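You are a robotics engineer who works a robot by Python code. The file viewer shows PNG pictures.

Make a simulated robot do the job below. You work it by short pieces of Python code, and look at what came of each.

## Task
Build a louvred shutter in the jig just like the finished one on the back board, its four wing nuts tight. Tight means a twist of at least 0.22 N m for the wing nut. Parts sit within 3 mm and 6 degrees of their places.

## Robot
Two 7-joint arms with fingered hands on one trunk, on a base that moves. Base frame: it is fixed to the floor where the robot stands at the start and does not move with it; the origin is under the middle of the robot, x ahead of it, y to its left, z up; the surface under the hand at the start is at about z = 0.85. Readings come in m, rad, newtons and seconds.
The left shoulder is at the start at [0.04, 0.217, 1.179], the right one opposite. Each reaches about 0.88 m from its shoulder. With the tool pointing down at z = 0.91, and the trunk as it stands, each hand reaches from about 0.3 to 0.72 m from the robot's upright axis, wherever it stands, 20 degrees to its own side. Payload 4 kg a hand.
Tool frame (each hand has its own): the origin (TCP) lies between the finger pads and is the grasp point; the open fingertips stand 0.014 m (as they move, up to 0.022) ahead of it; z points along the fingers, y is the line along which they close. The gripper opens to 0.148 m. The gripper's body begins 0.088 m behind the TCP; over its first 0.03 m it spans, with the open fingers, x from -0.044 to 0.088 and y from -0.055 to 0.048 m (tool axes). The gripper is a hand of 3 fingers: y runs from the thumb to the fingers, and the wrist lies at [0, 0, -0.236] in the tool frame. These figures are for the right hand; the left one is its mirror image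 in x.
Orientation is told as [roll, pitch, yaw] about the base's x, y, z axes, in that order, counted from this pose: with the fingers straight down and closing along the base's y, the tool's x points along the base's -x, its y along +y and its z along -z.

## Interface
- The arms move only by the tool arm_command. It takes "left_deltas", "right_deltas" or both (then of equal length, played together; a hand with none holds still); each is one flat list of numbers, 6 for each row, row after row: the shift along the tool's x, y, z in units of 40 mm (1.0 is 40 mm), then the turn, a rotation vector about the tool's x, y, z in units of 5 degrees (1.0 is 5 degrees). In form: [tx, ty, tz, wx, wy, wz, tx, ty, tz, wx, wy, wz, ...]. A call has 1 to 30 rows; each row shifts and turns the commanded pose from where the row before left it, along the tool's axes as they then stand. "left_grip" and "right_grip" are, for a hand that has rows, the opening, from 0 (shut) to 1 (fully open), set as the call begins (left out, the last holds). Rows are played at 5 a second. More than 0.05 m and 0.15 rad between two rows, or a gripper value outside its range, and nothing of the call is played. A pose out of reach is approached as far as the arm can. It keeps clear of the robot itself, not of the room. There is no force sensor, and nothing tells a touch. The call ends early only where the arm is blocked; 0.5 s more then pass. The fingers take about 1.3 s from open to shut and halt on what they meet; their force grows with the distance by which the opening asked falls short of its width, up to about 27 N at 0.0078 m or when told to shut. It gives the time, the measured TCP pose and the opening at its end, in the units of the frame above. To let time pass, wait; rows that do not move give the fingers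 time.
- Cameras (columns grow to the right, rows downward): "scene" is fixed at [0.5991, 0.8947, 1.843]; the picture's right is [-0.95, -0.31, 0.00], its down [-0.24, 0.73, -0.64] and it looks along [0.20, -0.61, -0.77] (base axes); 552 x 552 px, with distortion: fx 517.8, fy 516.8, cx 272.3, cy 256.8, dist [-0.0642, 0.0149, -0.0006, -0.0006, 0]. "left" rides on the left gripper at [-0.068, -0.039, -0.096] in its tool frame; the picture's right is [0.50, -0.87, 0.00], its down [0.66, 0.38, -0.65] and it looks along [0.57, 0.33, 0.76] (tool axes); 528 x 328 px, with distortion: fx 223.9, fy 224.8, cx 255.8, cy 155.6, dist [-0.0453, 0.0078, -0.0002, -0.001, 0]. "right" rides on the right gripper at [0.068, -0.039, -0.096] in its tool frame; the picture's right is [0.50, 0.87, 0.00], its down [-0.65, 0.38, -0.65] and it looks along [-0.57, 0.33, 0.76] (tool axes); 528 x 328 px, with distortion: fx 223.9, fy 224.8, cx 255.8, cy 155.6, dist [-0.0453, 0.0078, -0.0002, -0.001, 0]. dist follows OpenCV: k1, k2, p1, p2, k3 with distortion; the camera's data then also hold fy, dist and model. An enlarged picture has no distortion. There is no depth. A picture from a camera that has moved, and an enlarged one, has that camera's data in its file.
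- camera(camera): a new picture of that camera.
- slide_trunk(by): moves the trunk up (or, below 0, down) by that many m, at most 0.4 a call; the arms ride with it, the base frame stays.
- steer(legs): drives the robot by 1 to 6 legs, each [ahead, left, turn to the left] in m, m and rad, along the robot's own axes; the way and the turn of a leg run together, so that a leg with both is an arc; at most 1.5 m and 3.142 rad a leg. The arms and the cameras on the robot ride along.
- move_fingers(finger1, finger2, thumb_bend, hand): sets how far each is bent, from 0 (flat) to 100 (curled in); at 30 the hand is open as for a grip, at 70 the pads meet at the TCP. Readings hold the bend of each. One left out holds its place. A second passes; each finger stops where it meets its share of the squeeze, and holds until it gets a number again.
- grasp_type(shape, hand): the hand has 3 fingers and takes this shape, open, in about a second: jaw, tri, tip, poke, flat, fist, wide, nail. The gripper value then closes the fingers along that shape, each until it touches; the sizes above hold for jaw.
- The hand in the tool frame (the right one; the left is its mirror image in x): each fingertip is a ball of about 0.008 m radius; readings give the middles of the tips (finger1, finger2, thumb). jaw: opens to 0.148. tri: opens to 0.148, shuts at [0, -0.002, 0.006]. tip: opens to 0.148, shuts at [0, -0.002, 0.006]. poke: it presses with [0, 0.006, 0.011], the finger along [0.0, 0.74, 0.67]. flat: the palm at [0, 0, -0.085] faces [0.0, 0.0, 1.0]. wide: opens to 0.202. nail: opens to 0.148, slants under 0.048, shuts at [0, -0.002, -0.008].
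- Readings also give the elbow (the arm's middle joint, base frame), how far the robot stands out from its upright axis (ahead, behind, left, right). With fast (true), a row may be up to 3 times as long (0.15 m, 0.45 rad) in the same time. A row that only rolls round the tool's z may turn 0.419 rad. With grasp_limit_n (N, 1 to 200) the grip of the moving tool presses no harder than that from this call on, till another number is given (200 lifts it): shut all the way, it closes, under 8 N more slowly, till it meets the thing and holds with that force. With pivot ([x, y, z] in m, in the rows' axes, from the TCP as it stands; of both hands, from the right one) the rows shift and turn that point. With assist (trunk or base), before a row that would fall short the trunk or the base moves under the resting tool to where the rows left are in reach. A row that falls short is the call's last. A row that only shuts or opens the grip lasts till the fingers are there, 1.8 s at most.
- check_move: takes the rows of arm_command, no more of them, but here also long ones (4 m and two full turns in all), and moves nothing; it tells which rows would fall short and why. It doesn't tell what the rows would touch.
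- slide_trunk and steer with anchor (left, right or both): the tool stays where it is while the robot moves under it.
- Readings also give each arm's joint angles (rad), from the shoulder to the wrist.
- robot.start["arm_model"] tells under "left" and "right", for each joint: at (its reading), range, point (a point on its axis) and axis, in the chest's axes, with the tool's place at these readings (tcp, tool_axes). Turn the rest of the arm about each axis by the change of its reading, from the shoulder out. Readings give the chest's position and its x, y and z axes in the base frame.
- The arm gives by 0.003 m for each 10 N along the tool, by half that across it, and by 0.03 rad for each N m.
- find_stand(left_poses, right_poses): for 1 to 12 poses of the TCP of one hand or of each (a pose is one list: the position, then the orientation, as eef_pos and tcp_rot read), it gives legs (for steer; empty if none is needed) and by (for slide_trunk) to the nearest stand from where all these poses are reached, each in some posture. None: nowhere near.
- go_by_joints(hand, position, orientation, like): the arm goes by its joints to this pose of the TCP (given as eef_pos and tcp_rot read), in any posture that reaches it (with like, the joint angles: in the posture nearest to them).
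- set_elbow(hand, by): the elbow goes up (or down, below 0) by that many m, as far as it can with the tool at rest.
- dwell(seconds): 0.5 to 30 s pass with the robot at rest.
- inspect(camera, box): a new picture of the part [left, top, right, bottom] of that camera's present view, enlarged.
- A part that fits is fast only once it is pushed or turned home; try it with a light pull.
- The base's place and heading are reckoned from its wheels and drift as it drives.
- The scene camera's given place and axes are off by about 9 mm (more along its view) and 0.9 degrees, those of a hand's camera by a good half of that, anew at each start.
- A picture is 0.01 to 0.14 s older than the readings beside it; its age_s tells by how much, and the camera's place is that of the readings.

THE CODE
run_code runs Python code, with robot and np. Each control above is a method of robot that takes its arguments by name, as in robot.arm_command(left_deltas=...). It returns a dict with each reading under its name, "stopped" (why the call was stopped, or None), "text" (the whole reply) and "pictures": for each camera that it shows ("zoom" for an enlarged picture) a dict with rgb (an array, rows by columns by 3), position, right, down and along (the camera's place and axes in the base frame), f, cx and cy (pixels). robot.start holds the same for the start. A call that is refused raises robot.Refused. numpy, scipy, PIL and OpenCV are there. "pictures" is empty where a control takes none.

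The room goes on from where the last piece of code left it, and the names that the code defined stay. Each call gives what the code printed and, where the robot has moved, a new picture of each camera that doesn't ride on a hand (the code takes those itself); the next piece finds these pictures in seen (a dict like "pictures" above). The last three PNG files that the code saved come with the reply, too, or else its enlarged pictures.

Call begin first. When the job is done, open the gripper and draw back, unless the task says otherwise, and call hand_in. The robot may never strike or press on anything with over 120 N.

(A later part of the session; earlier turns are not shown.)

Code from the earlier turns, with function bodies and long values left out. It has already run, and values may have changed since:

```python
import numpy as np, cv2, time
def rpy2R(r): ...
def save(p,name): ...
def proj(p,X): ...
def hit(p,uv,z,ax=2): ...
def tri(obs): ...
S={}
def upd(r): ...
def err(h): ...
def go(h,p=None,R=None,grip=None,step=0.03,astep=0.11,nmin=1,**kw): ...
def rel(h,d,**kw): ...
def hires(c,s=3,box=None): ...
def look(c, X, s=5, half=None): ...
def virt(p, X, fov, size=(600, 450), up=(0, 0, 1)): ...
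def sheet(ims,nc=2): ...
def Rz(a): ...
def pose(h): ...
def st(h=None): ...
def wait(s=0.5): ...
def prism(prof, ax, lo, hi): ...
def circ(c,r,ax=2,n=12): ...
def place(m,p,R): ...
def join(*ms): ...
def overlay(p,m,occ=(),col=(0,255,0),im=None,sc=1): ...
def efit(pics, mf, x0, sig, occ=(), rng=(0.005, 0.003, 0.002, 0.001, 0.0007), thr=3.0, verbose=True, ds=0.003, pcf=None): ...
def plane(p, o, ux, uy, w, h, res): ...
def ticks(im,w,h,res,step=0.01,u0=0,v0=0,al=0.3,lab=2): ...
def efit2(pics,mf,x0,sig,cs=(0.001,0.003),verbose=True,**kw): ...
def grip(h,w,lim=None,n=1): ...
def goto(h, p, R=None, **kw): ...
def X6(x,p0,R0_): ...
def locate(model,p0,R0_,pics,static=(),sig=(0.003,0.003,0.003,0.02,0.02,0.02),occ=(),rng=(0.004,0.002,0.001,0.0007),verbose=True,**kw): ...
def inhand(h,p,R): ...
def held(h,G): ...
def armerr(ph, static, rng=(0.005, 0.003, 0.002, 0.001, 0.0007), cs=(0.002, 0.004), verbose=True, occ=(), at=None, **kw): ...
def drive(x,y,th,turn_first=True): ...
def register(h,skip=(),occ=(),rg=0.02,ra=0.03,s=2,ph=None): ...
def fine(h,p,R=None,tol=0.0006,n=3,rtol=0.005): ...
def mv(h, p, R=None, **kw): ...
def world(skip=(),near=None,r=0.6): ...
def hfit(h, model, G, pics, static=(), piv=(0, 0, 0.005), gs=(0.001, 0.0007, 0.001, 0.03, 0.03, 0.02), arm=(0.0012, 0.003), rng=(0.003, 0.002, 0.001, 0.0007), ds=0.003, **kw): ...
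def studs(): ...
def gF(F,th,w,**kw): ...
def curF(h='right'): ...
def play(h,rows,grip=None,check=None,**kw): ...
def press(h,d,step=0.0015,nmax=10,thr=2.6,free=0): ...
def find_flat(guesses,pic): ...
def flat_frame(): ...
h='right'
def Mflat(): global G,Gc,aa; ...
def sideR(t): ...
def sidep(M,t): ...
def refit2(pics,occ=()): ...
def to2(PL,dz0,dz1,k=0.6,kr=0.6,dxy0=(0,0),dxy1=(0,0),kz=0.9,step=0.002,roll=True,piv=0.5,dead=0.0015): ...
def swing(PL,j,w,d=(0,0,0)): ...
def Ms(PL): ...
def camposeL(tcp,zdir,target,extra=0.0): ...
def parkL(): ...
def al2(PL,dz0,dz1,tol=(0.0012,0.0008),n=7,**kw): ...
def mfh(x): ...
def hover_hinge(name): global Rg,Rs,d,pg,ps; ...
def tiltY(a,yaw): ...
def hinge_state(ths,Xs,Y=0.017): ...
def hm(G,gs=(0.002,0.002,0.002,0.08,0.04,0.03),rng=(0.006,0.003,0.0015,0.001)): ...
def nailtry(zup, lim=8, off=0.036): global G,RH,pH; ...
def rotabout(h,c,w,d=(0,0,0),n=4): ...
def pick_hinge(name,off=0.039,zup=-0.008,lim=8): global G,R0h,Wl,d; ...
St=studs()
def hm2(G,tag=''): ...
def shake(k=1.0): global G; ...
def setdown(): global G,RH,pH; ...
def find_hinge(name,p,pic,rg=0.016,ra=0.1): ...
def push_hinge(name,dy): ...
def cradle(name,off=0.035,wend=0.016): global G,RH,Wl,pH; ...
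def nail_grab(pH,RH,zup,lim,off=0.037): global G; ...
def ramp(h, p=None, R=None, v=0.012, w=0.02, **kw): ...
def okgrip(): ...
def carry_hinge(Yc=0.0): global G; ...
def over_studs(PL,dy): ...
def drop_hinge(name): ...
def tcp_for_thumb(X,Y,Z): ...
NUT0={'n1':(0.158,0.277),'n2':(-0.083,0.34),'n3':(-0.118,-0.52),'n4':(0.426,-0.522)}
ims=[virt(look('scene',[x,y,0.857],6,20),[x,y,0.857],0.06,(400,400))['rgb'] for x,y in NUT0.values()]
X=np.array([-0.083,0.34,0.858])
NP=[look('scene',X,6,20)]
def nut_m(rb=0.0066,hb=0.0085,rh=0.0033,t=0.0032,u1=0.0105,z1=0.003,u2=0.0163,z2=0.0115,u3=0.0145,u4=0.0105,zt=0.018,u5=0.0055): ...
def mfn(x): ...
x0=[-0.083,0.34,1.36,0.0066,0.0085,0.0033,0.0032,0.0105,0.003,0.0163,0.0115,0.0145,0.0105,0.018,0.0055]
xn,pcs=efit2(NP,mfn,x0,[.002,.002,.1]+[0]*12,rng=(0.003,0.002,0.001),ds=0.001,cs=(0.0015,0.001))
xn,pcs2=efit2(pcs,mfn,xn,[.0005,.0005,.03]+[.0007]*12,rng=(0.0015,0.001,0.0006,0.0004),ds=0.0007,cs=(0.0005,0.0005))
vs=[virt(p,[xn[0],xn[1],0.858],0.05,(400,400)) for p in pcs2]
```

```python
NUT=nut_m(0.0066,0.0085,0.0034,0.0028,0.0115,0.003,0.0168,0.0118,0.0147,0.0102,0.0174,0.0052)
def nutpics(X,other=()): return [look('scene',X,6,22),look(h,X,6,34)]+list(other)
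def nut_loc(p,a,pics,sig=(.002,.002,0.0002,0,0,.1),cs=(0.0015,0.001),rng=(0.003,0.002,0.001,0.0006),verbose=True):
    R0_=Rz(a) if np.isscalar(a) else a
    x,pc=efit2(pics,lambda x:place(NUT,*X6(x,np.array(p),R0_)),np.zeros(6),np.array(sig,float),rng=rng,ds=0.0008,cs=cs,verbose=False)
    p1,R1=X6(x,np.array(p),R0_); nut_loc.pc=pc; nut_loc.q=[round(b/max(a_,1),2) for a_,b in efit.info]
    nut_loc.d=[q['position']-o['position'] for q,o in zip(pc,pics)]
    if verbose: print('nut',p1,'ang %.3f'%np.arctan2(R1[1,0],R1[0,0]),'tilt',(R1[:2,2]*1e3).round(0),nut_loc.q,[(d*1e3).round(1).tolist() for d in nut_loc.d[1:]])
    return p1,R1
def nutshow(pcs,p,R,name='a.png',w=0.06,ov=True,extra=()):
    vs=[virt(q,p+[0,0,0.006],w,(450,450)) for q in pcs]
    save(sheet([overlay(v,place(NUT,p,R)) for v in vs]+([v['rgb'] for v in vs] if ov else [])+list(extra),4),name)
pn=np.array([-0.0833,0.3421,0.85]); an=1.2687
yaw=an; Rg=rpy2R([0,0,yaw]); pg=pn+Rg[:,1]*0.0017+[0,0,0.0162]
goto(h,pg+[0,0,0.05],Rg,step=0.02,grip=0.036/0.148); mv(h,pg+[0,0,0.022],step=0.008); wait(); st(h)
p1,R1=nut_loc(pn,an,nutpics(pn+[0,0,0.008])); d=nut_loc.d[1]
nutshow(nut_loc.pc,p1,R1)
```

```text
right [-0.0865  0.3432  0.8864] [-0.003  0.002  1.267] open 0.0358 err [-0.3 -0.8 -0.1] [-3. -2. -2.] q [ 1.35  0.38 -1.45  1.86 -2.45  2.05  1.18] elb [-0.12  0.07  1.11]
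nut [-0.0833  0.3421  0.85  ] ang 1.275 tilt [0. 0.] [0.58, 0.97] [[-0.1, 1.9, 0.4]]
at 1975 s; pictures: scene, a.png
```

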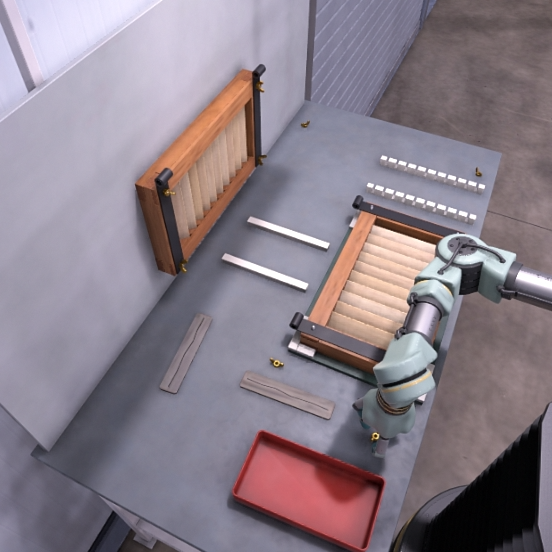

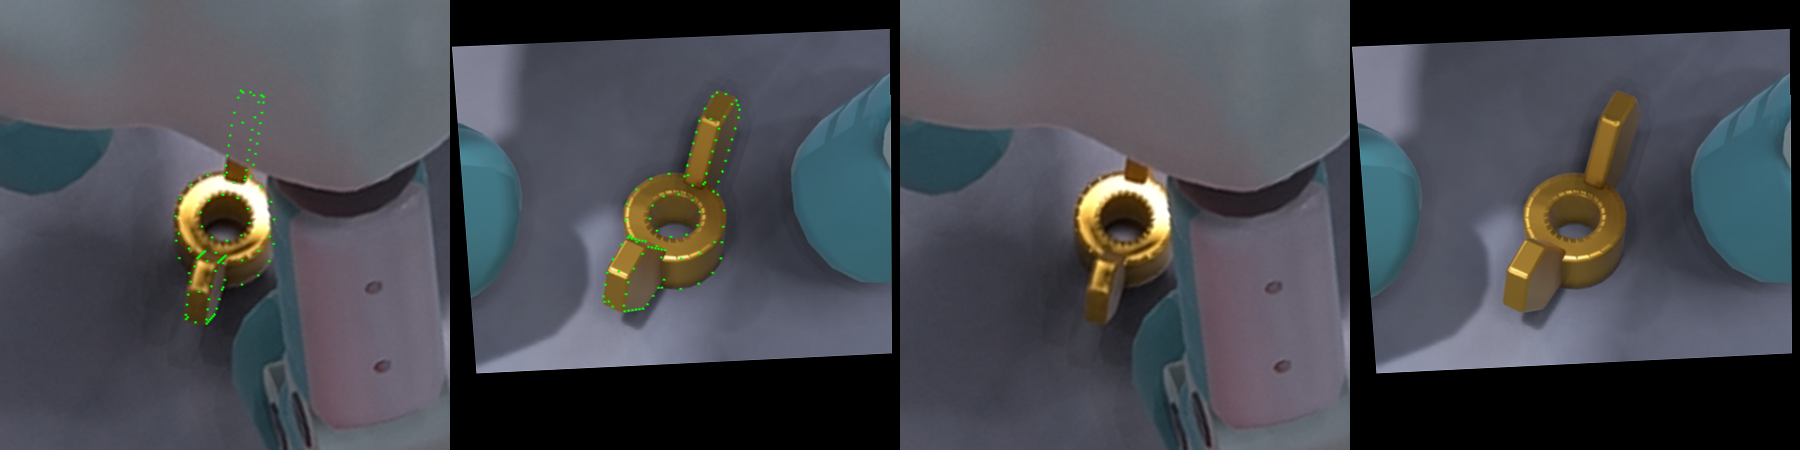

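```python
pq=pg-d*[1,1,0.5]
mv(h,pq+[0,0,0.006],step=0.005); fine(h,pq+[0,0,0.006],n=1,tol=0.001); mv(h,pq,step=0.003,check=False); st(h); print(pq)
grip(h,0,lim=8); wait(1.0); print(S['right_opening'],S['right_fingertips'])
G=inhand(h,pn-d*[1,1,0.5],Rz(an)); print(G[0])
rel(h,[0,0,0.012],step=0.003,check=False); wait(); print(S['right_opening'],S['right_fingertips'])
def nut_inhand(G,gs=(0.002,0.002,0.002,0.12,0.12,0.15),rng=(0.003,0.002,0.001,0.0006),scene=True):
    p,R=held(h,G); X=p+R@[0,0,0.008]
    pics=[look('scene',X,6,22),look(h,X,6,34)] if scene else [look(h,X,6,34)]
    p1,R1=hfit(h,NUT,G,pics,(),G[0]+G[1]@[0,0,0.008],gs,arm=(0.0015,0.001),rng=rng,ds=0.0008)
    g=hfit.Gcam; print('inhand',hfit.q,(g[0]*1e3).round(1),'axis(tool)',(g[1][:2,2]*1e3).round(0),'wing %.2f'%np.arctan(g[1][1,0]/g[1][0,0]),'arm',(hfit.x[6:9]*1e3).round(1))
    return g,p1,R1
Gc,p1,R1=nut_inhand(G); nutshow(locate.pc,p1,R1)
```

```text
right [-0.0856  0.3401  0.8666] [-0.001  0.     1.269] open 0.0358 err [ 0.9 -1.4  2.1] [-0. -1.  0.] q [ 1.31  0.39 -1.47  1.85 -2.47  2.01  1.18] elb [-0.12  0.06  1.09]
[-0.0848  0.3407  0.866 ]
0.0106 [[0.0083, 0.0047, 0.0049], [-0.0098, 0.006, 0.0056], [-0.0001, -0.0136, 0.0061]]
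[-0.0006 -0.0023  0.0151]
0.0097 [[0.0063, 0.0025, 0.0027], [-0.008, 0.0037, 0.0043], [-0.0002, -0.0096, 0.0037]]
inhand [0.26, 1.0] [-2.4 -2.3 15.4] axis(tool) [-15.  32.] wing -0.08 arm [ 1.4  1.  -0.4]
at 1982 s; pictures: scene, a.png
```

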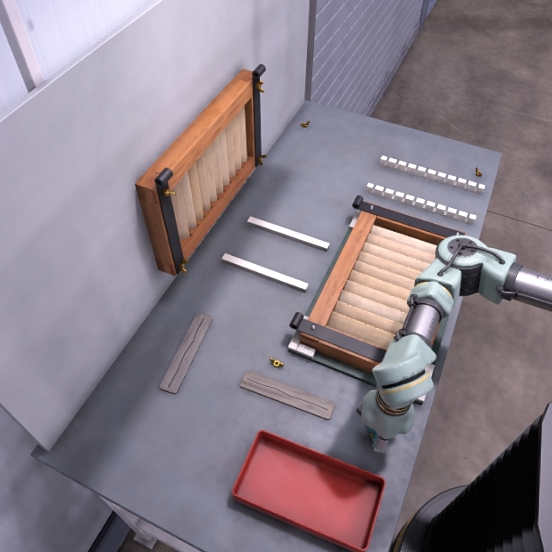

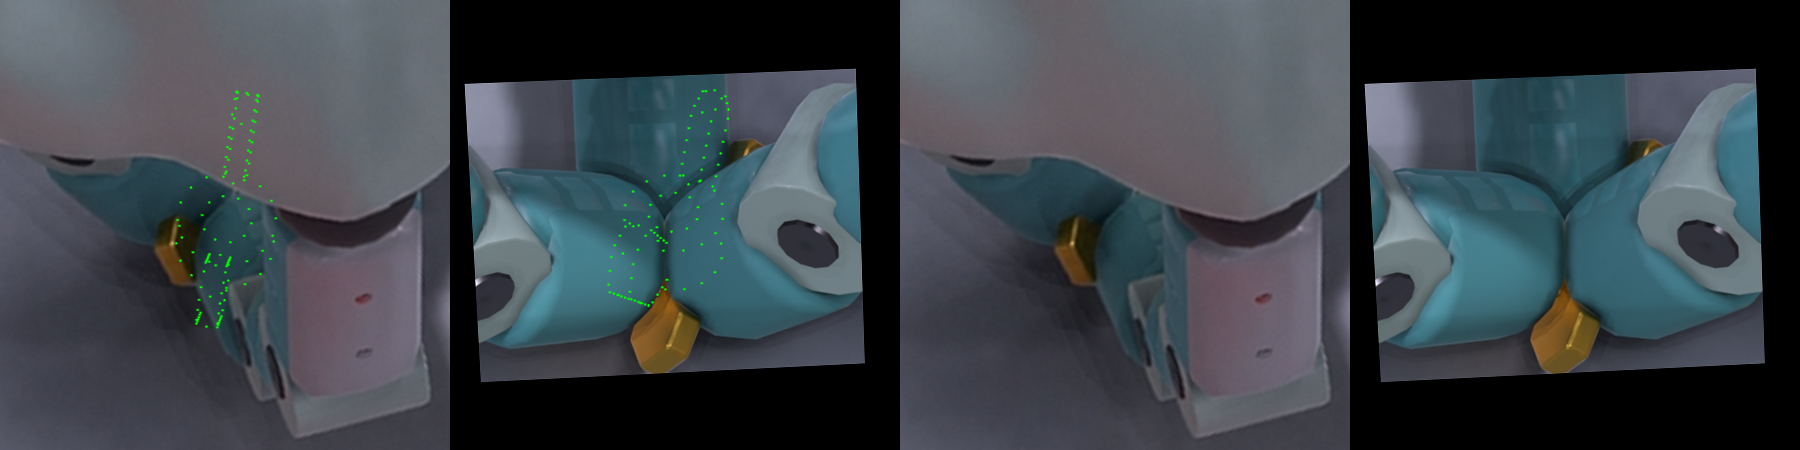

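```python
grip(h,0.036); rel(h,[0,0,0.025],step=0.008); wait()
upd(robot.grasp_type(shape='nail',hand='right')); grip(h,0.036); wait()
pics=nutpics(pn+[0,0,0.008]); best=None
for da in(0,-0.2,0.2):
  for dx in (0,0.003,-0.003):
    p1,R1=nut_loc(pn+Rg[:,1]*dx,an+da,pics,verbose=False)
    if best is None or nut_loc.q[1]>best[0]: best=(nut_loc.q[1],p1,R1)
p1,R1=nut_loc(best[1],best[2],pics); nutshow(nut_loc.pc,p1,R1); print(S['right_fingertips'])
```

```text
nut [-0.084   0.3419  0.85  ] ang 1.007 tilt [0. 0.] [0.27, 0.13] [[-3.0, 0.3, 0.3]]
[[0.022, 0.013, -0.0084], [-0.0218, 0.0126, -0.0085], [0.0005, -0.0269, -0.0078]]
at 1989 s; pictures: scene, a.png
```

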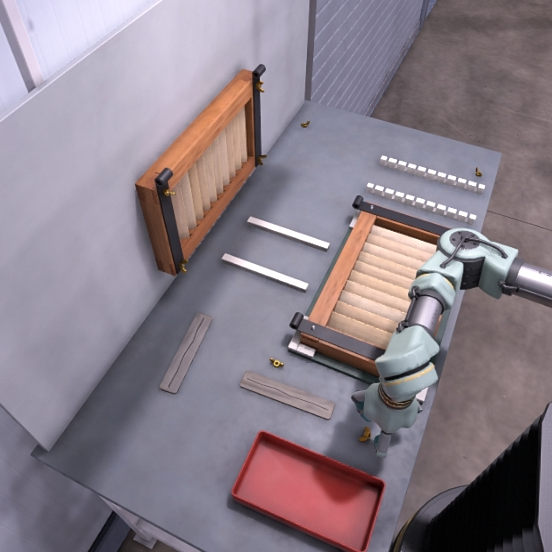

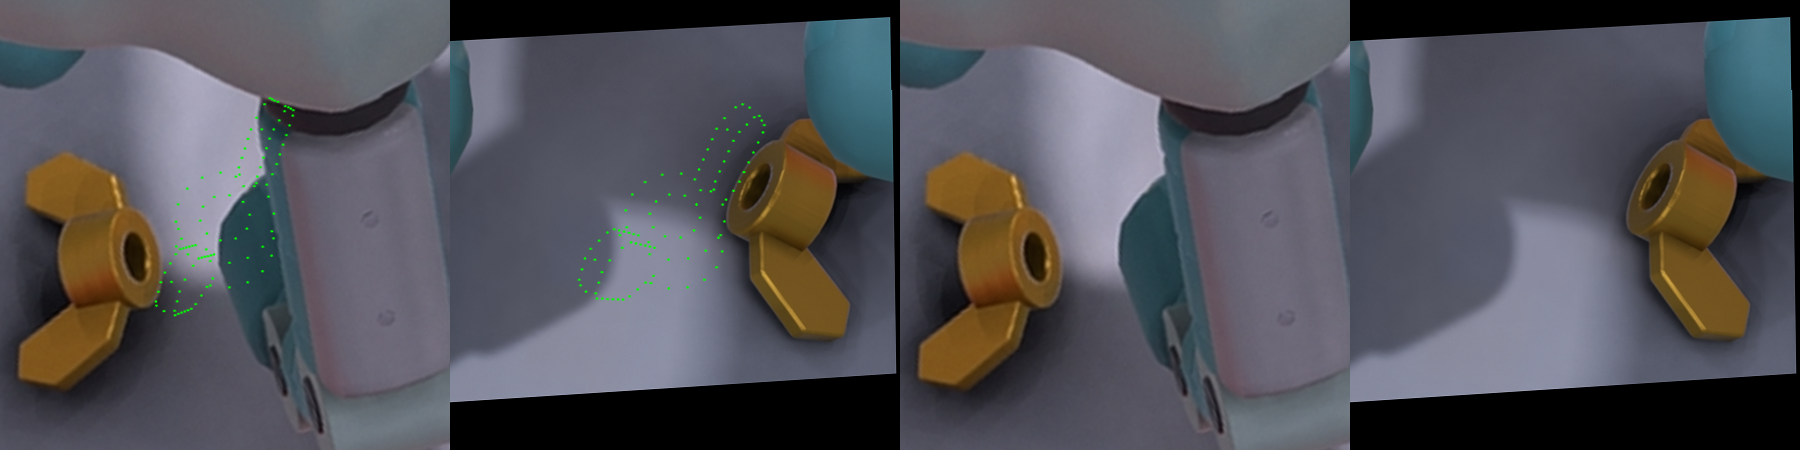

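```python
rel(h,[0,0,0.05],step=0.02); go(h,[-0.06,0.16,1.05],[0,0,0.8],step=0.025)
drive(-0.55,-0.2,0.05)
go(h,[-0.04,-0.3,1.03],[0,0,1.8],step=0.025); wait(); ph=register(h,rg=0.026); print(register.ok); st(h)
def nut_find(X,pic=None):
    z=look('scene',[X[0],X[1],0.858],6,22) if pic is None else pic
    im=z['rgb'].astype(float); m=(im[...,0]>1.25*im[...,2])&(im[...,1]>1.1*im[...,2])
    c=hit(z,np.argwhere(m).mean(0)[::-1],0.858); c[2]=0.85; out=[]
    for a in np.arange(0,np.pi,0.2):
        p1,R1=nut_loc(c,a,[z],verbose=False,rng=(0.003,0.0015,0.0008)); out.append((nut_loc.q[0],p1,R1))
    b=max(out,key=lambda o:o[0]); p1,R1=nut_loc(b[1],b[2],[z]); nutshow([z],p1,R1,ov=False); return p1,np.arctan2(R1[1,0],R1[0,0])
pn,an=nut_find(NUT0['n3'])
```

```text
drive None [-0.5565 -0.2145  0.0499]
register: shift mm [1.2 5.7] turn mrad -3.4 dz 0.6 tilt [ 2.3 -3.3] score 9.15/7.87 [(2211, 906)] base [-0.5551 -0.2071  0.0465]
True
right [-0.0373 -0.2967  1.0276] [-0.004  0.001  1.798] open 0.0365 err [ 1.5 -2.3 -2.4] [-0. -4.  1.] q [ 1.69  0.48 -1.49  1.66 -2.17  2.09  0.3 ] elb [-0.16 -0.55  1.23]
nut [-0.1189 -0.5231  0.85  ] ang 2.223 tilt [0. 0.] [0.66] []
at 2000 s; pictures: scene, a.png
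```

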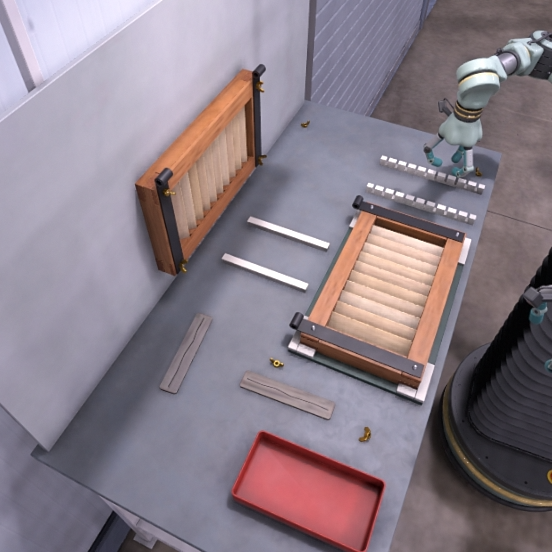

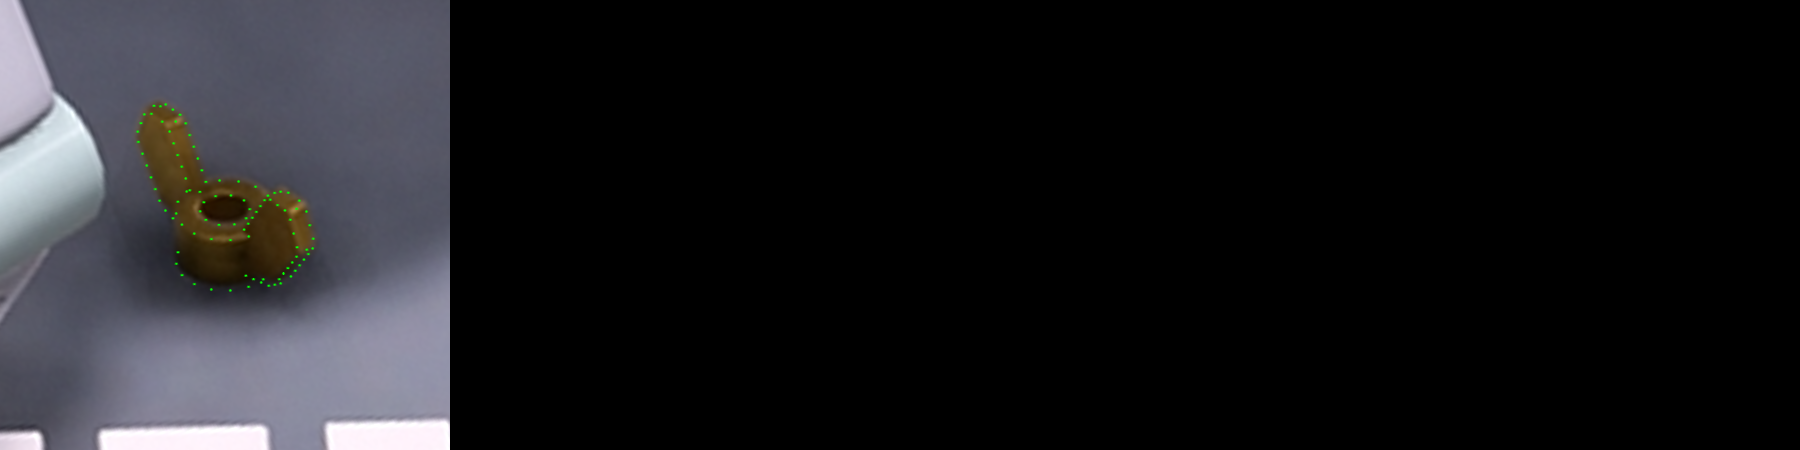

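```python
Rg=rpy2R([0,0,an]); pg=pn+Rg[:,1]*0.0015+[0,0,0.0008]
go(h,pg+[0,0,0.12],Rg,step=0.025,grip=0.032/0.148); goto(h,pg+[0,0,0.05],Rg,step=0.02); mv(h,pg+[0,0,0.024],step=0.008); wait(); st(h)
p1,R1=nut_loc(pn,an,nutpics(pn+[0,0,0.008])[1:],sig=(.003,.003,0,0,0,.1),cs=(0.0003,0.0005)); print(S['right_fingertips'])
pn_r=p1; an=np.arctan2(R1[1,0],R1[0,0]); Rg=rpy2R([0,0,an]); pq=pn_r+Rg[:,1]*0.0015+[0,0,0.0008]
mv(h,pq+[0,0,0.007],Rg,step=0.005); fine(h,pq+[0,0,0.007],n=1,tol=0.001); mv(h,pq,step=0.003,check=False); st(h); print(pq)
def hv(w=0.06,X=None):
    X=pose(h)[0]+[0,0,0.008] if X is None else X
    return virt(look(h,X,6,40),X,w,(450,400))['rgb']
ims=[hv()]
for w in(0.022,0.015):
    grip(h,w,lim=5); wait(); print(S['right_opening'],S['right_fingertips']); ims.append(hv())
save(sheet(ims,4),'a.png')
```

```text
right [-0.121  -0.5242  0.8777] [0.001 0.    2.228] open 0.031 err [ 0.1 -2.4  0.2] [1. 3. 6.] q [ 1.44  1.13 -1.65  2.02 -2.22  1.71 -0.22] elb [-0.3  -0.73  1.16]
nut [-0.1192 -0.5245  0.85  ] ang 2.233 tilt [0. 0.] [0.96] []
[[0.0214, 0.0119, -0.0081], [-0.0215, 0.0114, -0.0081], [-0.0003, -0.0234, -0.0077]]
right [-0.118  -0.526   0.8496] [0.001 0.    2.228] open 0.031 err [ 1.9 -0.5 -3. ] [1. 3. 1.] q [ 1.38  1.12 -1.65  2.   -2.25  1.64 -0.21] elb [-0.31 -0.73  1.15]
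[-0.1204 -0.5255  0.8508]
0.0211 [[0.0158, 0.0091, -0.0074], [-0.0151, 0.0089, -0.008], [-0.0004, -0.019, -0.0086]]
0.0139 [[0.0115, 0.0058, -0.0088], [-0.0123, 0.0075, -0.0091], [-0.0002, -0.0158, -0.0084]]
at 2015 s; pictures: scene, a.png
```

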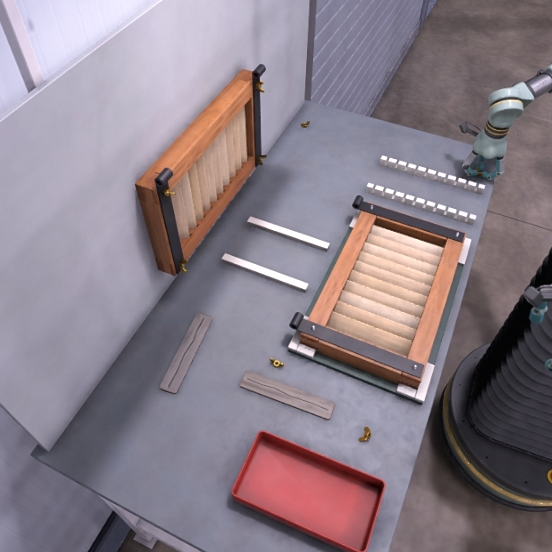

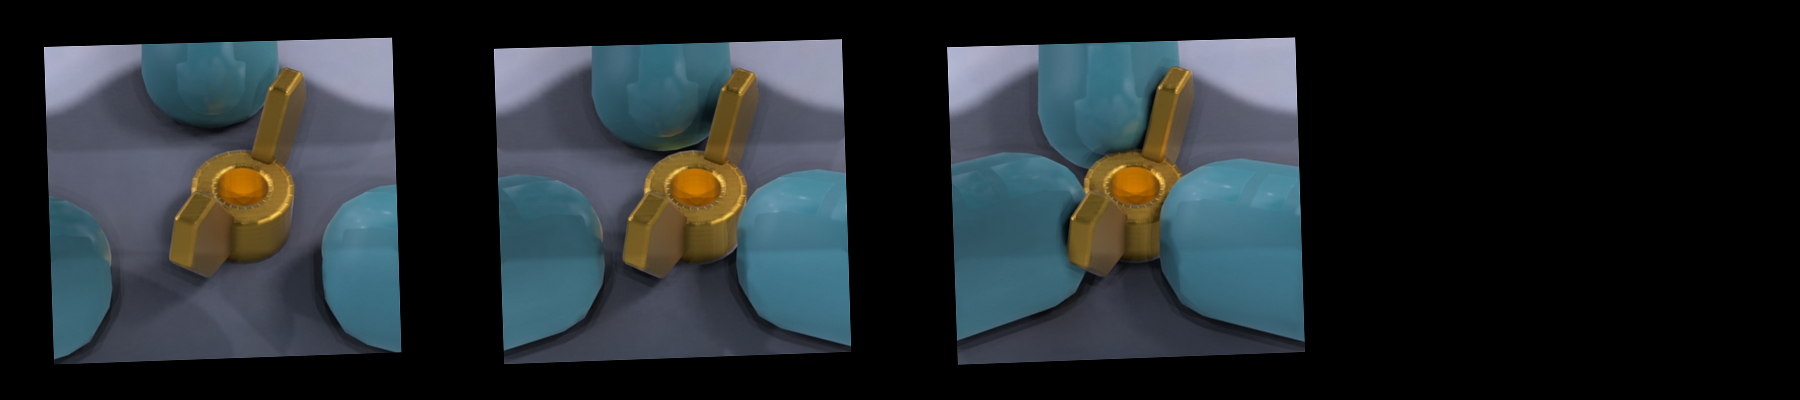

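```python
grip(h,0,lim=5); wait(1.0); print(S['right_opening'],S['right_fingertips']); ims=[hv()]
G=inhand(h,pn_r,Rz(an)); print(G[0])
Gc,p1,R1=nut_inhand(G,scene=False,gs=(0.001,0.001,0.0005,0.08,0.08,0.1))
rel(h,[0,0,0.012],step=0.003,check=False); wait(); print(S['right_opening'],S['right_fingertips']); ims.append(hv())
Gc,p1,R1=nut_inhand(Gc,scene=False,gs=(0.001,0.001,0.001,0.08,0.08,0.1)); nutshow(locate.pc,p1,R1,ov=False,extra=ims+[virt(look('scene',p1,6,25),p1,0.08,(450,450))['rgb']])
```

```text
0.0124 [[0.01, 0.0059, -0.0091], [-0.0108, 0.007, -0.0088], [-0.0002, -0.0144, -0.0075]]
[-0.0019 -0.0003 -0.0002]
inhand [0.8] [-2.2 -1.  -0.4] axis(tool) [ 26. 116.] wing 0.03 arm [-0.  0.  0.]
0.012 [[0.01, 0.0059, -0.0091], [-0.0108, 0.007, -0.0088], [-0.0002, -0.0144, -0.0075]]
inhand [0.82] [-1.6 -2.   0.5] axis(tool) [10. 96.] wing 0.01 arm [ 0. -0. -0.]
at 2019 s; pictures: scene, a.png
```

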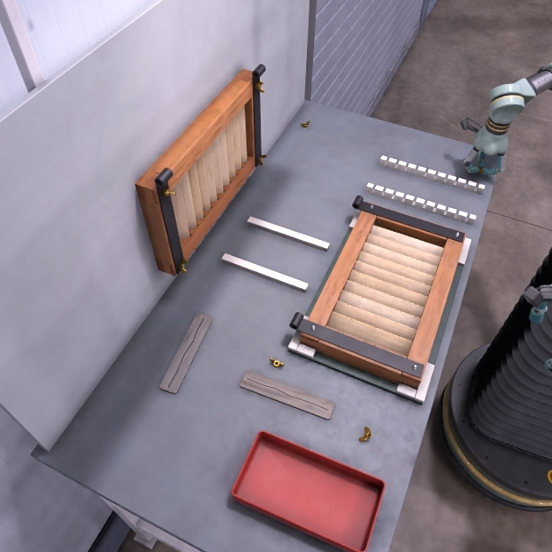

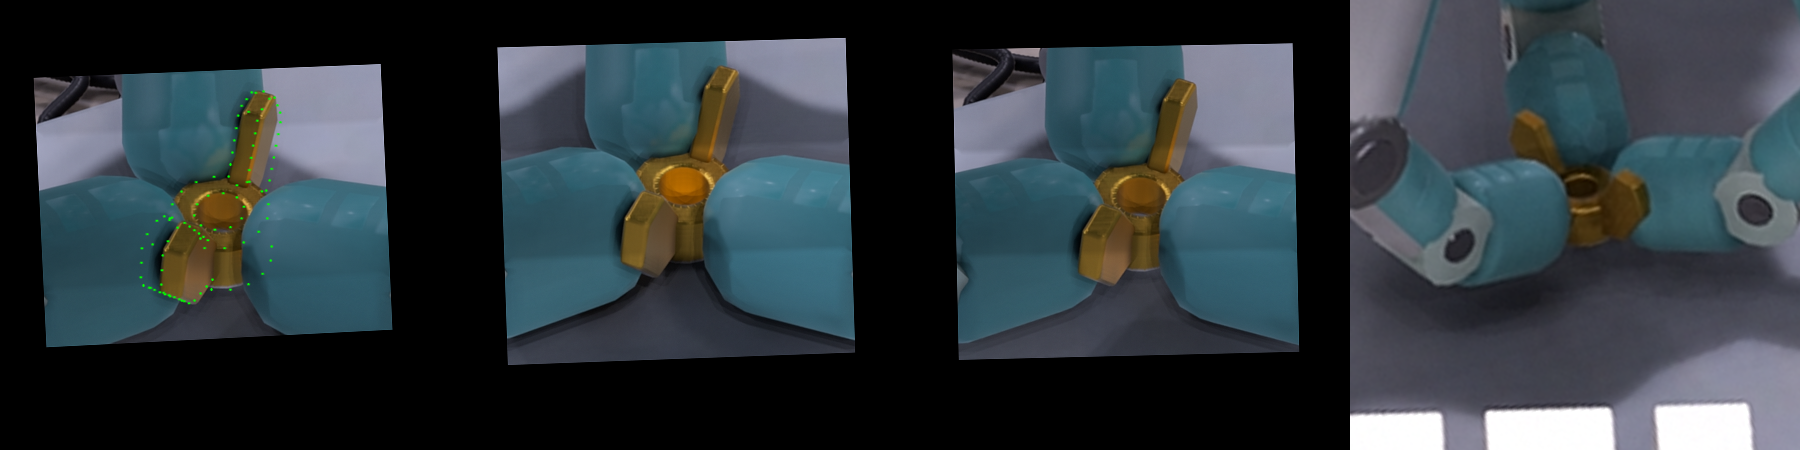

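```python
def tightmask(p):
    im=cv2.GaussianBlur(p['rgb'],(0,0),1.0).astype(np.float32);R_,G_,B_=im[...,0],im[...,1],im[...,2]
    gold=(R_>1.35*B_)&(G_>1.05*B_)
    p['fm']=~(cv2.dilate(gold.astype(np.uint8),np.ones((9,9)))>0); return p
def nut_inhand(G,gs=(0.001,0.001,0.0006,0.05,0.05,0.1),rng=(0.002,0.001,0.0006,0.0004),scene=False,arm=0.0015):
    p,R=held(h,G); X=p+R@[0,0,0.008]
    pics=[tightmask(look(h,X,6,34))]+([tightmask(look('scene',X,6,22))] if scene else [])
    p1,R1=hfit(h,NUT,G,pics,(),G[0]+G[1]@[0,0,0.008],gs,arm=(arm,0.001),rng=rng,ds=0.0007)
    g=hfit.Gcam; print('inhand',hfit.q,(g[0]*1e3).round(1),'axis(tool)',(g[1][:2,2]*1e3).round(0),'wing %.2f'%np.arctan(g[1][1,0]/g[1][0,0]),'arm',(hfit.x[6:9]*1e3).round(1))
    return g,p1,R1
G0n=(np.array([-0.0005,-0.002,0.0]),np.diag([-1.,1,-1]))
Gc,p1,R1=nut_inhand(G0n,scene=True); nutshow(locate.pc,p1,R1,name='b.png')
rel(h,[0,0,0.10],step=0.015)
SAR=St['AR']
go(h,SAR+[0,0,0.05],[0,0,3.3],step=0.02); go(h,SAR+[0,0,0.03],[0,0,4.4],step=0.01); wait(); st(h); print(S["right joints allow a turn about the tool's z of"],S['right_fingertips'])
W_=world(near=[0,0,0.85],r=0.27)
ph=hires(h,3); d,w=armerr(ph,W_)
save(sheet([overlay(armerr.p,join(*W_),sc=0.6),virt(look('scene',SAR+[0,0,0.015],6,30),SAR+[0,0,0.015],0.09,(600,600))['rgb']]),'a.png')
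```

```text
inhand [0.92, 0.75] [-1.2 -1.4  0.1] axis(tool) [  3. -34.] wing -0.07 arm [-0.9  0.3 -0.6]
right [-0.1098 -0.1986  0.9483] [ 0.002 -0.001 -1.879] open 0.0114 err [ 0.3 -0.5 -0.6] [-2. -2.  4.] q [ 1.7   0.27 -1.75  1.83 -1.99  1.68 -1.76] elb [-0.14 -0.48  1.23]
[5.236, -1.222] [[0.0099, 0.0053, -0.0073], [-0.0108, 0.007, -0.0088], [0.0005, -0.0142, -0.0084]]
armerr mm [ 0.3  0.8 -0.5] mrad [0.2 1.5 1.5] sd [0.2 0.3 0.2 1.5 1.  0.7] [(550, 427)]
at 2028 s; pictures: scene, b.png, a.png
```

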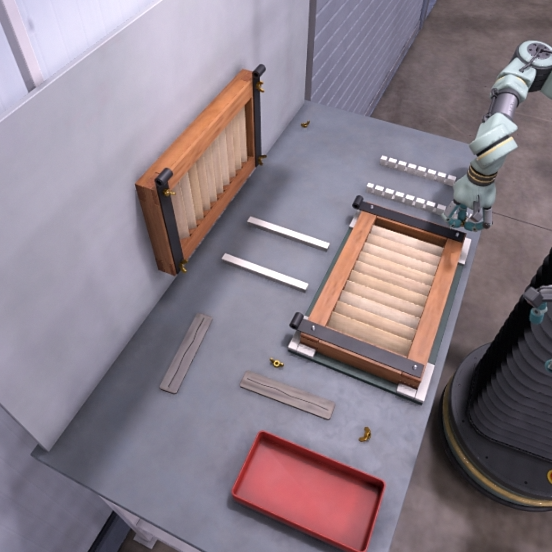

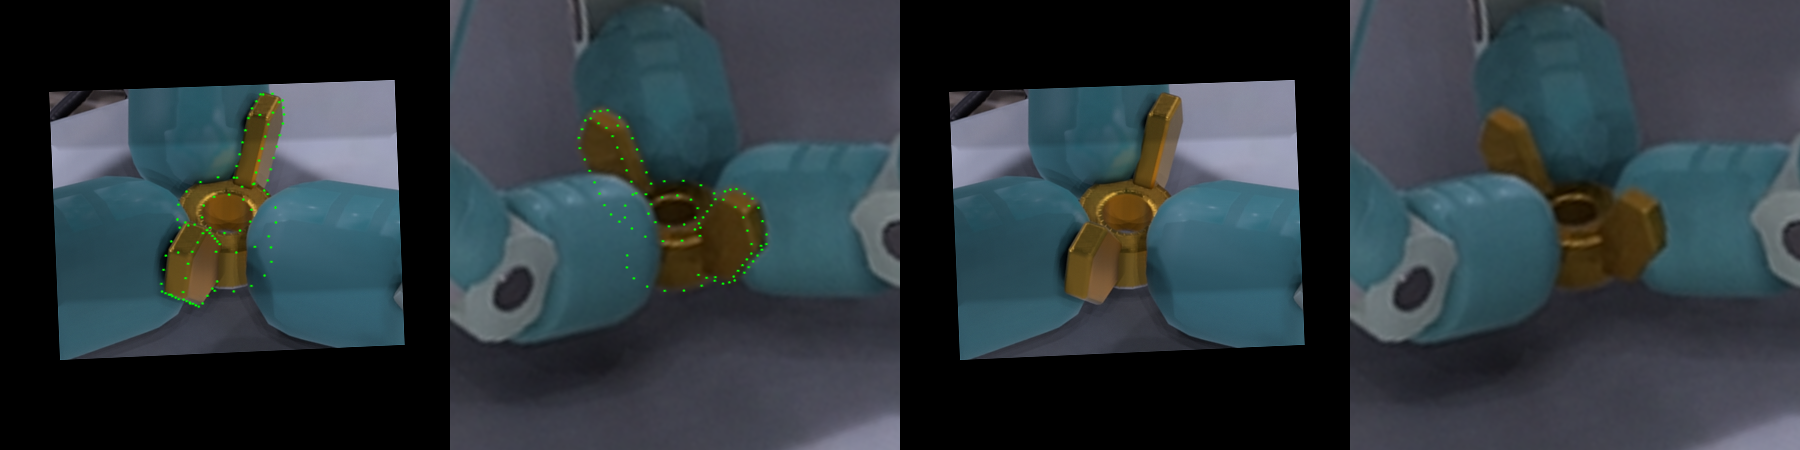

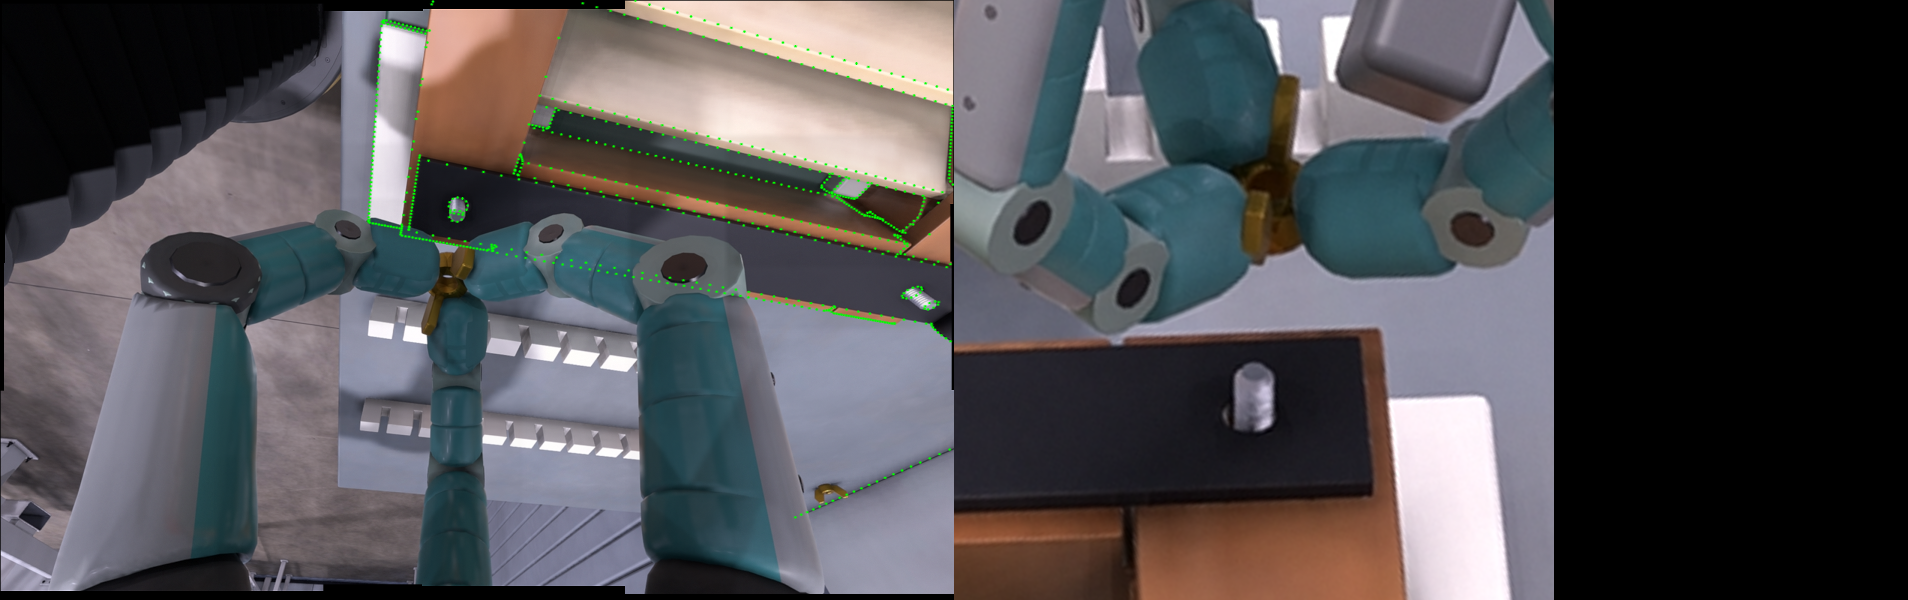

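```python
def studm(p):
    E=circ([0,0,0],0.0021,2,10); o=[]
    return np.array(E)+p
def stud_model(p,pic):
    a=np.cross(p-pic['position'],[0,0,1]);a/=np.linalg.norm(a)
    E=list(studm(p))+[(p+a*s*0.003-[0,0,0.0015],p+a*s*0.003-[0,0,0.008]) for s in(-1,1)]
    return np.array(E),[]
def stud_fit(p,pic,sig=0.0015):
    x=efit([pic],lambda x:stud_model(p+[x[0],x[1],0],pic),[0,0],[sig,sig],rng=(0.0015,0.001,0.0005),ds=0.001,verbose=False)
    return p+[x[0],x[1],0],efit.info[0]
def nut_vs_stud(Sx,Gc,showit=True):
    # everything in the frame of the arm's readings
    global S_r
    X=Sx; zs=look('scene',X+[0,0,0.004],6,24); zh=look(h,[X,pose(h)[0]+[0,0,0.01]],6,30)
    sh,qh=stud_fit(S_r,zh); ss,qs=stud_fit(Sx,zs)
    return sh,qh,ss,qs,zs,zh
S_r=SAR-d   # stud as the arm reads it
sh,qh,ss,qs,zs,zh=nut_vs_stud(SAR,Gc); print('stud by hand cam (read frame)',sh,qh,'expected',S_r,'| by scene',ss,qs)
Gc,p1,R1=nut_inhand(Gc,scene=True)
S_r=sh
def nut_to(dz,k=1.0,step=0.003):
    p,R=held(h,Gc); e=S_r+[0,0,dz]-p; e[:2]*=k; mv(h,pose(h)[0]+e,step=step,check=False)
    p,R=held(h,Gc); print('  nut-stud mm',((p-S_r)*1e3).round(1),'err z',err(h)[0][2].round(1)); return p-S_r
nut_to(0.016,step=0.005); wait()
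sh,qh,ss,qs,zs,zh=nut_vs_stud(SAR,Gc); print('stud by hand cam (read frame)',sh,qh,'| by scene',ss,qs)
save(sheet([overlay(virt(zh,sh+[0,0,0.006],0.05,(500,500)),join(stud_model(sh,zh),place(NUT,*held(h,Gc)))),overlay(virt(zs,ss+[0,0,0.006],0.05,(500,500)),join(stud_model(ss,zs),place(NUT,held(h,Gc)[0]+ss-sh,held(h,Gc)[1])))]),'a.png')
```

```text
stud by hand cam (read frame) [-0.1103 -0.1993  0.9194] (22, 22) expected [-0.1104 -0.1988  0.9194] | by scene [-0.1101 -0.1981  0.9189] (22, 21)
inhand [0.96, 0.74] [-2.9 -2.2 -0.1] axis(tool) [ 18. -38.] wing -0.08 arm [ 0.5  0.8 -1. ]
  nut-stud mm [ 0.3 -0.9 16. ] err z -0.6
stud by hand cam (read frame) [-0.109  -0.1989  0.9194] (22, 22) | by scene [-0.1101 -0.198   0.9189] (22, 22)
at 2029 s; pictures: scene, a.png
```

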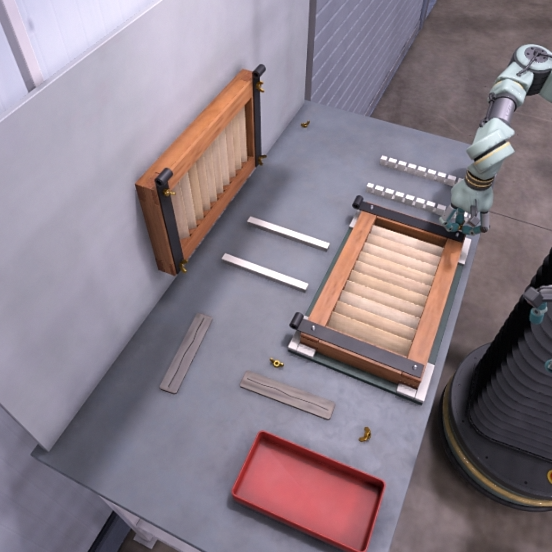

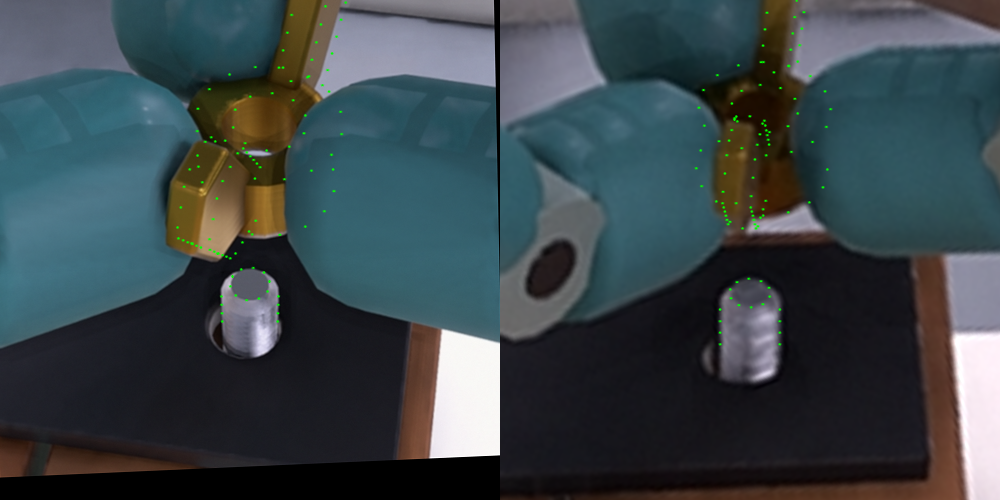

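```python
import linecache,re
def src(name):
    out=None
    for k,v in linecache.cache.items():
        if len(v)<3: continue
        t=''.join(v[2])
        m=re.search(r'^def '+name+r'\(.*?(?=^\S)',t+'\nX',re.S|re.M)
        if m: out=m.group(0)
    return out
import glob,os
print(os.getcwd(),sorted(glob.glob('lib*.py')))
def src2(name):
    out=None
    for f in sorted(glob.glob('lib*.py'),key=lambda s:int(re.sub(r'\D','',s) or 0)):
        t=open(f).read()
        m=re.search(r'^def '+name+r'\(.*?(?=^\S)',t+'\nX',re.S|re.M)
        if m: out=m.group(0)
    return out
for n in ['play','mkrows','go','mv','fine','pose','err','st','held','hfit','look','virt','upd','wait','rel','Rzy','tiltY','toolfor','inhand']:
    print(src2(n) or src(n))
st(h)
```

```text
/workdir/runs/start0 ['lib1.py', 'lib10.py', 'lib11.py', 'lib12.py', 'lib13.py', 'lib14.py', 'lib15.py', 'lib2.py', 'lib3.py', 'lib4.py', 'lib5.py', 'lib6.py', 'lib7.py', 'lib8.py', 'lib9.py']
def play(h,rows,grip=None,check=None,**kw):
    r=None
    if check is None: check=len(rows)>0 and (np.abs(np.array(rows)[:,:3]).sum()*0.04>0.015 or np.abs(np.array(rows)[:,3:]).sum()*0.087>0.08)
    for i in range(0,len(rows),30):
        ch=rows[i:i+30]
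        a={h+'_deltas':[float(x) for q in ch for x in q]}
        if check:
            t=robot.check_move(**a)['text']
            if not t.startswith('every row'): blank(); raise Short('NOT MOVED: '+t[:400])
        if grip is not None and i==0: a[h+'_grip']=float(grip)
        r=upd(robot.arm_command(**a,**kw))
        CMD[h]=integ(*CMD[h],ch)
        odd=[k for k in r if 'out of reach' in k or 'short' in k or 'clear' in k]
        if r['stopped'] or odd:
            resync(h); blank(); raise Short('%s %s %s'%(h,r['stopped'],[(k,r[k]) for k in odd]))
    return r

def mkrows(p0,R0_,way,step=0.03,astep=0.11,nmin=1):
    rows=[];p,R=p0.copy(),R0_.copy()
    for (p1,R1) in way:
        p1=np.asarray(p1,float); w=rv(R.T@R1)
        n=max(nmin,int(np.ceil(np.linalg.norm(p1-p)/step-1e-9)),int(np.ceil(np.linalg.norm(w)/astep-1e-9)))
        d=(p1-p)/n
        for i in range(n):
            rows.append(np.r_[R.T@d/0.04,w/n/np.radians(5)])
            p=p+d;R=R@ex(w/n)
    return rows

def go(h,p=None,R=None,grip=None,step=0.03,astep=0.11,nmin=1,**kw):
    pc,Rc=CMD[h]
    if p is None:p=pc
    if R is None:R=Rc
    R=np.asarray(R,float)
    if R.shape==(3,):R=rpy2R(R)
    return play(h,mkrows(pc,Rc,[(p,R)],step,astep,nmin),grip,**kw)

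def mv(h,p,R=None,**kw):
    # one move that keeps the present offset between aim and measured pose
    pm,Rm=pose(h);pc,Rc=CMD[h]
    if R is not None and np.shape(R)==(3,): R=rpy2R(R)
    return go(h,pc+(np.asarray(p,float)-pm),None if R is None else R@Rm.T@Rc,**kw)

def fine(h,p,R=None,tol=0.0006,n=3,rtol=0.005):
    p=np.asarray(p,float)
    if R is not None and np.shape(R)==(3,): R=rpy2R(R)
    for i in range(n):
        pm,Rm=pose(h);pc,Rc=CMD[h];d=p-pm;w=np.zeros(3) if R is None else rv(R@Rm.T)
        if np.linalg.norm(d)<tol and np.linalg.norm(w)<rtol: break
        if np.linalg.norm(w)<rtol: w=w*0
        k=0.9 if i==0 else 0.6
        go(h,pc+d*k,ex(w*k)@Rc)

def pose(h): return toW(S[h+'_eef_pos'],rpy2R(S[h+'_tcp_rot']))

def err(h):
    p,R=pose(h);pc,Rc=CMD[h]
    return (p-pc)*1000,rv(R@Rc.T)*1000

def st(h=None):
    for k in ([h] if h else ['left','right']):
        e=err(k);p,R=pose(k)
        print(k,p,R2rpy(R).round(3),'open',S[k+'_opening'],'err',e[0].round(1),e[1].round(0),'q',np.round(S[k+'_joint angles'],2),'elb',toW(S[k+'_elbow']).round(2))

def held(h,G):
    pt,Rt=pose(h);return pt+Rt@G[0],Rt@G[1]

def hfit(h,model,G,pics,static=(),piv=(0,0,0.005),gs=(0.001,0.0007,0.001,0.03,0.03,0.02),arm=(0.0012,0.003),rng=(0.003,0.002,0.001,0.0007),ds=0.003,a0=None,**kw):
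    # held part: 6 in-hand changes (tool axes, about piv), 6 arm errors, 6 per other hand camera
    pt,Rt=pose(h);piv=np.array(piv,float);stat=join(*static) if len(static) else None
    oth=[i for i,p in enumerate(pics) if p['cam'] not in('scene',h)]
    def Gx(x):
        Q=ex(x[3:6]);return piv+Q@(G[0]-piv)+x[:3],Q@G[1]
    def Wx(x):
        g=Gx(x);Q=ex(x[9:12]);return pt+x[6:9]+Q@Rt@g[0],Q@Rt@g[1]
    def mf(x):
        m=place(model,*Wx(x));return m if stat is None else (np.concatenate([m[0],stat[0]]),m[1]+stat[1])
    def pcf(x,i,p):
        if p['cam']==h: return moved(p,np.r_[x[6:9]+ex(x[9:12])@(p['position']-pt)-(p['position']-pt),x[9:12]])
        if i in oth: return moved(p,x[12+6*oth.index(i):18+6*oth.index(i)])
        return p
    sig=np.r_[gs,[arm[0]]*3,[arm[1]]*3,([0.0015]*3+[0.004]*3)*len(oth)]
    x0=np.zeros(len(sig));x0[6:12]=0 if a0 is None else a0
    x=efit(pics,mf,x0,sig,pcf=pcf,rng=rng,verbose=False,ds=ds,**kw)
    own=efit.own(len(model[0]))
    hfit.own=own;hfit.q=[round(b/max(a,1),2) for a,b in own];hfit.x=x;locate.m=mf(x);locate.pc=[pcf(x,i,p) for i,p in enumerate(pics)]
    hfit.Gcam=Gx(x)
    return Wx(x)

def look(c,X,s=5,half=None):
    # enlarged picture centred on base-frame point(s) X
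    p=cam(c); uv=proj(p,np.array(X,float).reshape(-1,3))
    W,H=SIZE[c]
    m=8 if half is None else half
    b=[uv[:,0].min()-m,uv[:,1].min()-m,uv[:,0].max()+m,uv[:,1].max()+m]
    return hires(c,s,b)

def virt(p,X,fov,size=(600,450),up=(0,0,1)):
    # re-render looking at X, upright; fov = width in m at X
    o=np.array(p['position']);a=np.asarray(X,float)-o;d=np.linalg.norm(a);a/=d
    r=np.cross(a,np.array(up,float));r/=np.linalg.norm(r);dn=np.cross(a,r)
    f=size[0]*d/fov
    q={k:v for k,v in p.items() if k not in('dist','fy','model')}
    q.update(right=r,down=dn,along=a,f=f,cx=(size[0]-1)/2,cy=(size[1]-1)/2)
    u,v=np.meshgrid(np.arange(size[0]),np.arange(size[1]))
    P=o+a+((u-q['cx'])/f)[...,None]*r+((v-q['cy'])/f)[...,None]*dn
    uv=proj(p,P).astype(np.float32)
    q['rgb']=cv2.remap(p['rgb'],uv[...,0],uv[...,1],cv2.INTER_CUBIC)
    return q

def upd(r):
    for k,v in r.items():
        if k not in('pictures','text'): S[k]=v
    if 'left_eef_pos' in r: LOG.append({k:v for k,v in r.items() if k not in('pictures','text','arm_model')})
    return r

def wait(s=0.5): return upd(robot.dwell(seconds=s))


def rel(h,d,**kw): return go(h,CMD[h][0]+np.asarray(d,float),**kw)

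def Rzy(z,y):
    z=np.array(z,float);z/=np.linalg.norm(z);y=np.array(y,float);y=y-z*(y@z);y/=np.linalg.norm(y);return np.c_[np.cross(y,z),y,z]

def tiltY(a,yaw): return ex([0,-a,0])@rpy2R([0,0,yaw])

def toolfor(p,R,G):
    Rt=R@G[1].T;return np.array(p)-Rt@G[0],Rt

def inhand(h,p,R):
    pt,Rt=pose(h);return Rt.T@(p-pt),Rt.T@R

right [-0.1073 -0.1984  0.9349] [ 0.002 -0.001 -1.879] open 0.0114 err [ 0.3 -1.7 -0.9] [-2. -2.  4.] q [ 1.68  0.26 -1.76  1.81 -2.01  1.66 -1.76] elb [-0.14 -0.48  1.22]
at 2029 s; pictures: none, as the robot has not moved
```

```python
g,p1,R1=nut_inhand(Gc,scene=False)
pc1=locate.pc[0]
sh,qh,ss,qs,zs,zh=nut_vs_stud(SAR if np.shape(SAR)==(3,) else np.r_[SAR,0.9189],g)
print(sh,qh,ss,qs,held(h,g)[0],held(h,Gc)[0])
X=held(h,g)[0]
v1=virt(zh,X+[0,0,-0.003],0.06,(700,700)); v2=virt(zs,X+[0,0,-0.003],0.06,(700,700))
m=join(place(NUT,*held(h,g)),stud_model(sh,zh))
save(sheet([v1['rgb'],overlay(v1,m),v2['rgb'],overlay(v2,m)],2),'a.png')
```

```text
inhand [0.96] [-1.9 -1.6 -0.1] axis(tool) [ 15. -49.] wing -0.06 arm [0. 0. 0.]
[-0.109  -0.1989  0.9194] (22, 22) [-0.1101 -0.198   0.9189] (22, 22) [-0.1094 -0.1997  0.935 ] [-0.1103 -0.2005  0.935 ]
at 2029 s; pictures: a.png
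```

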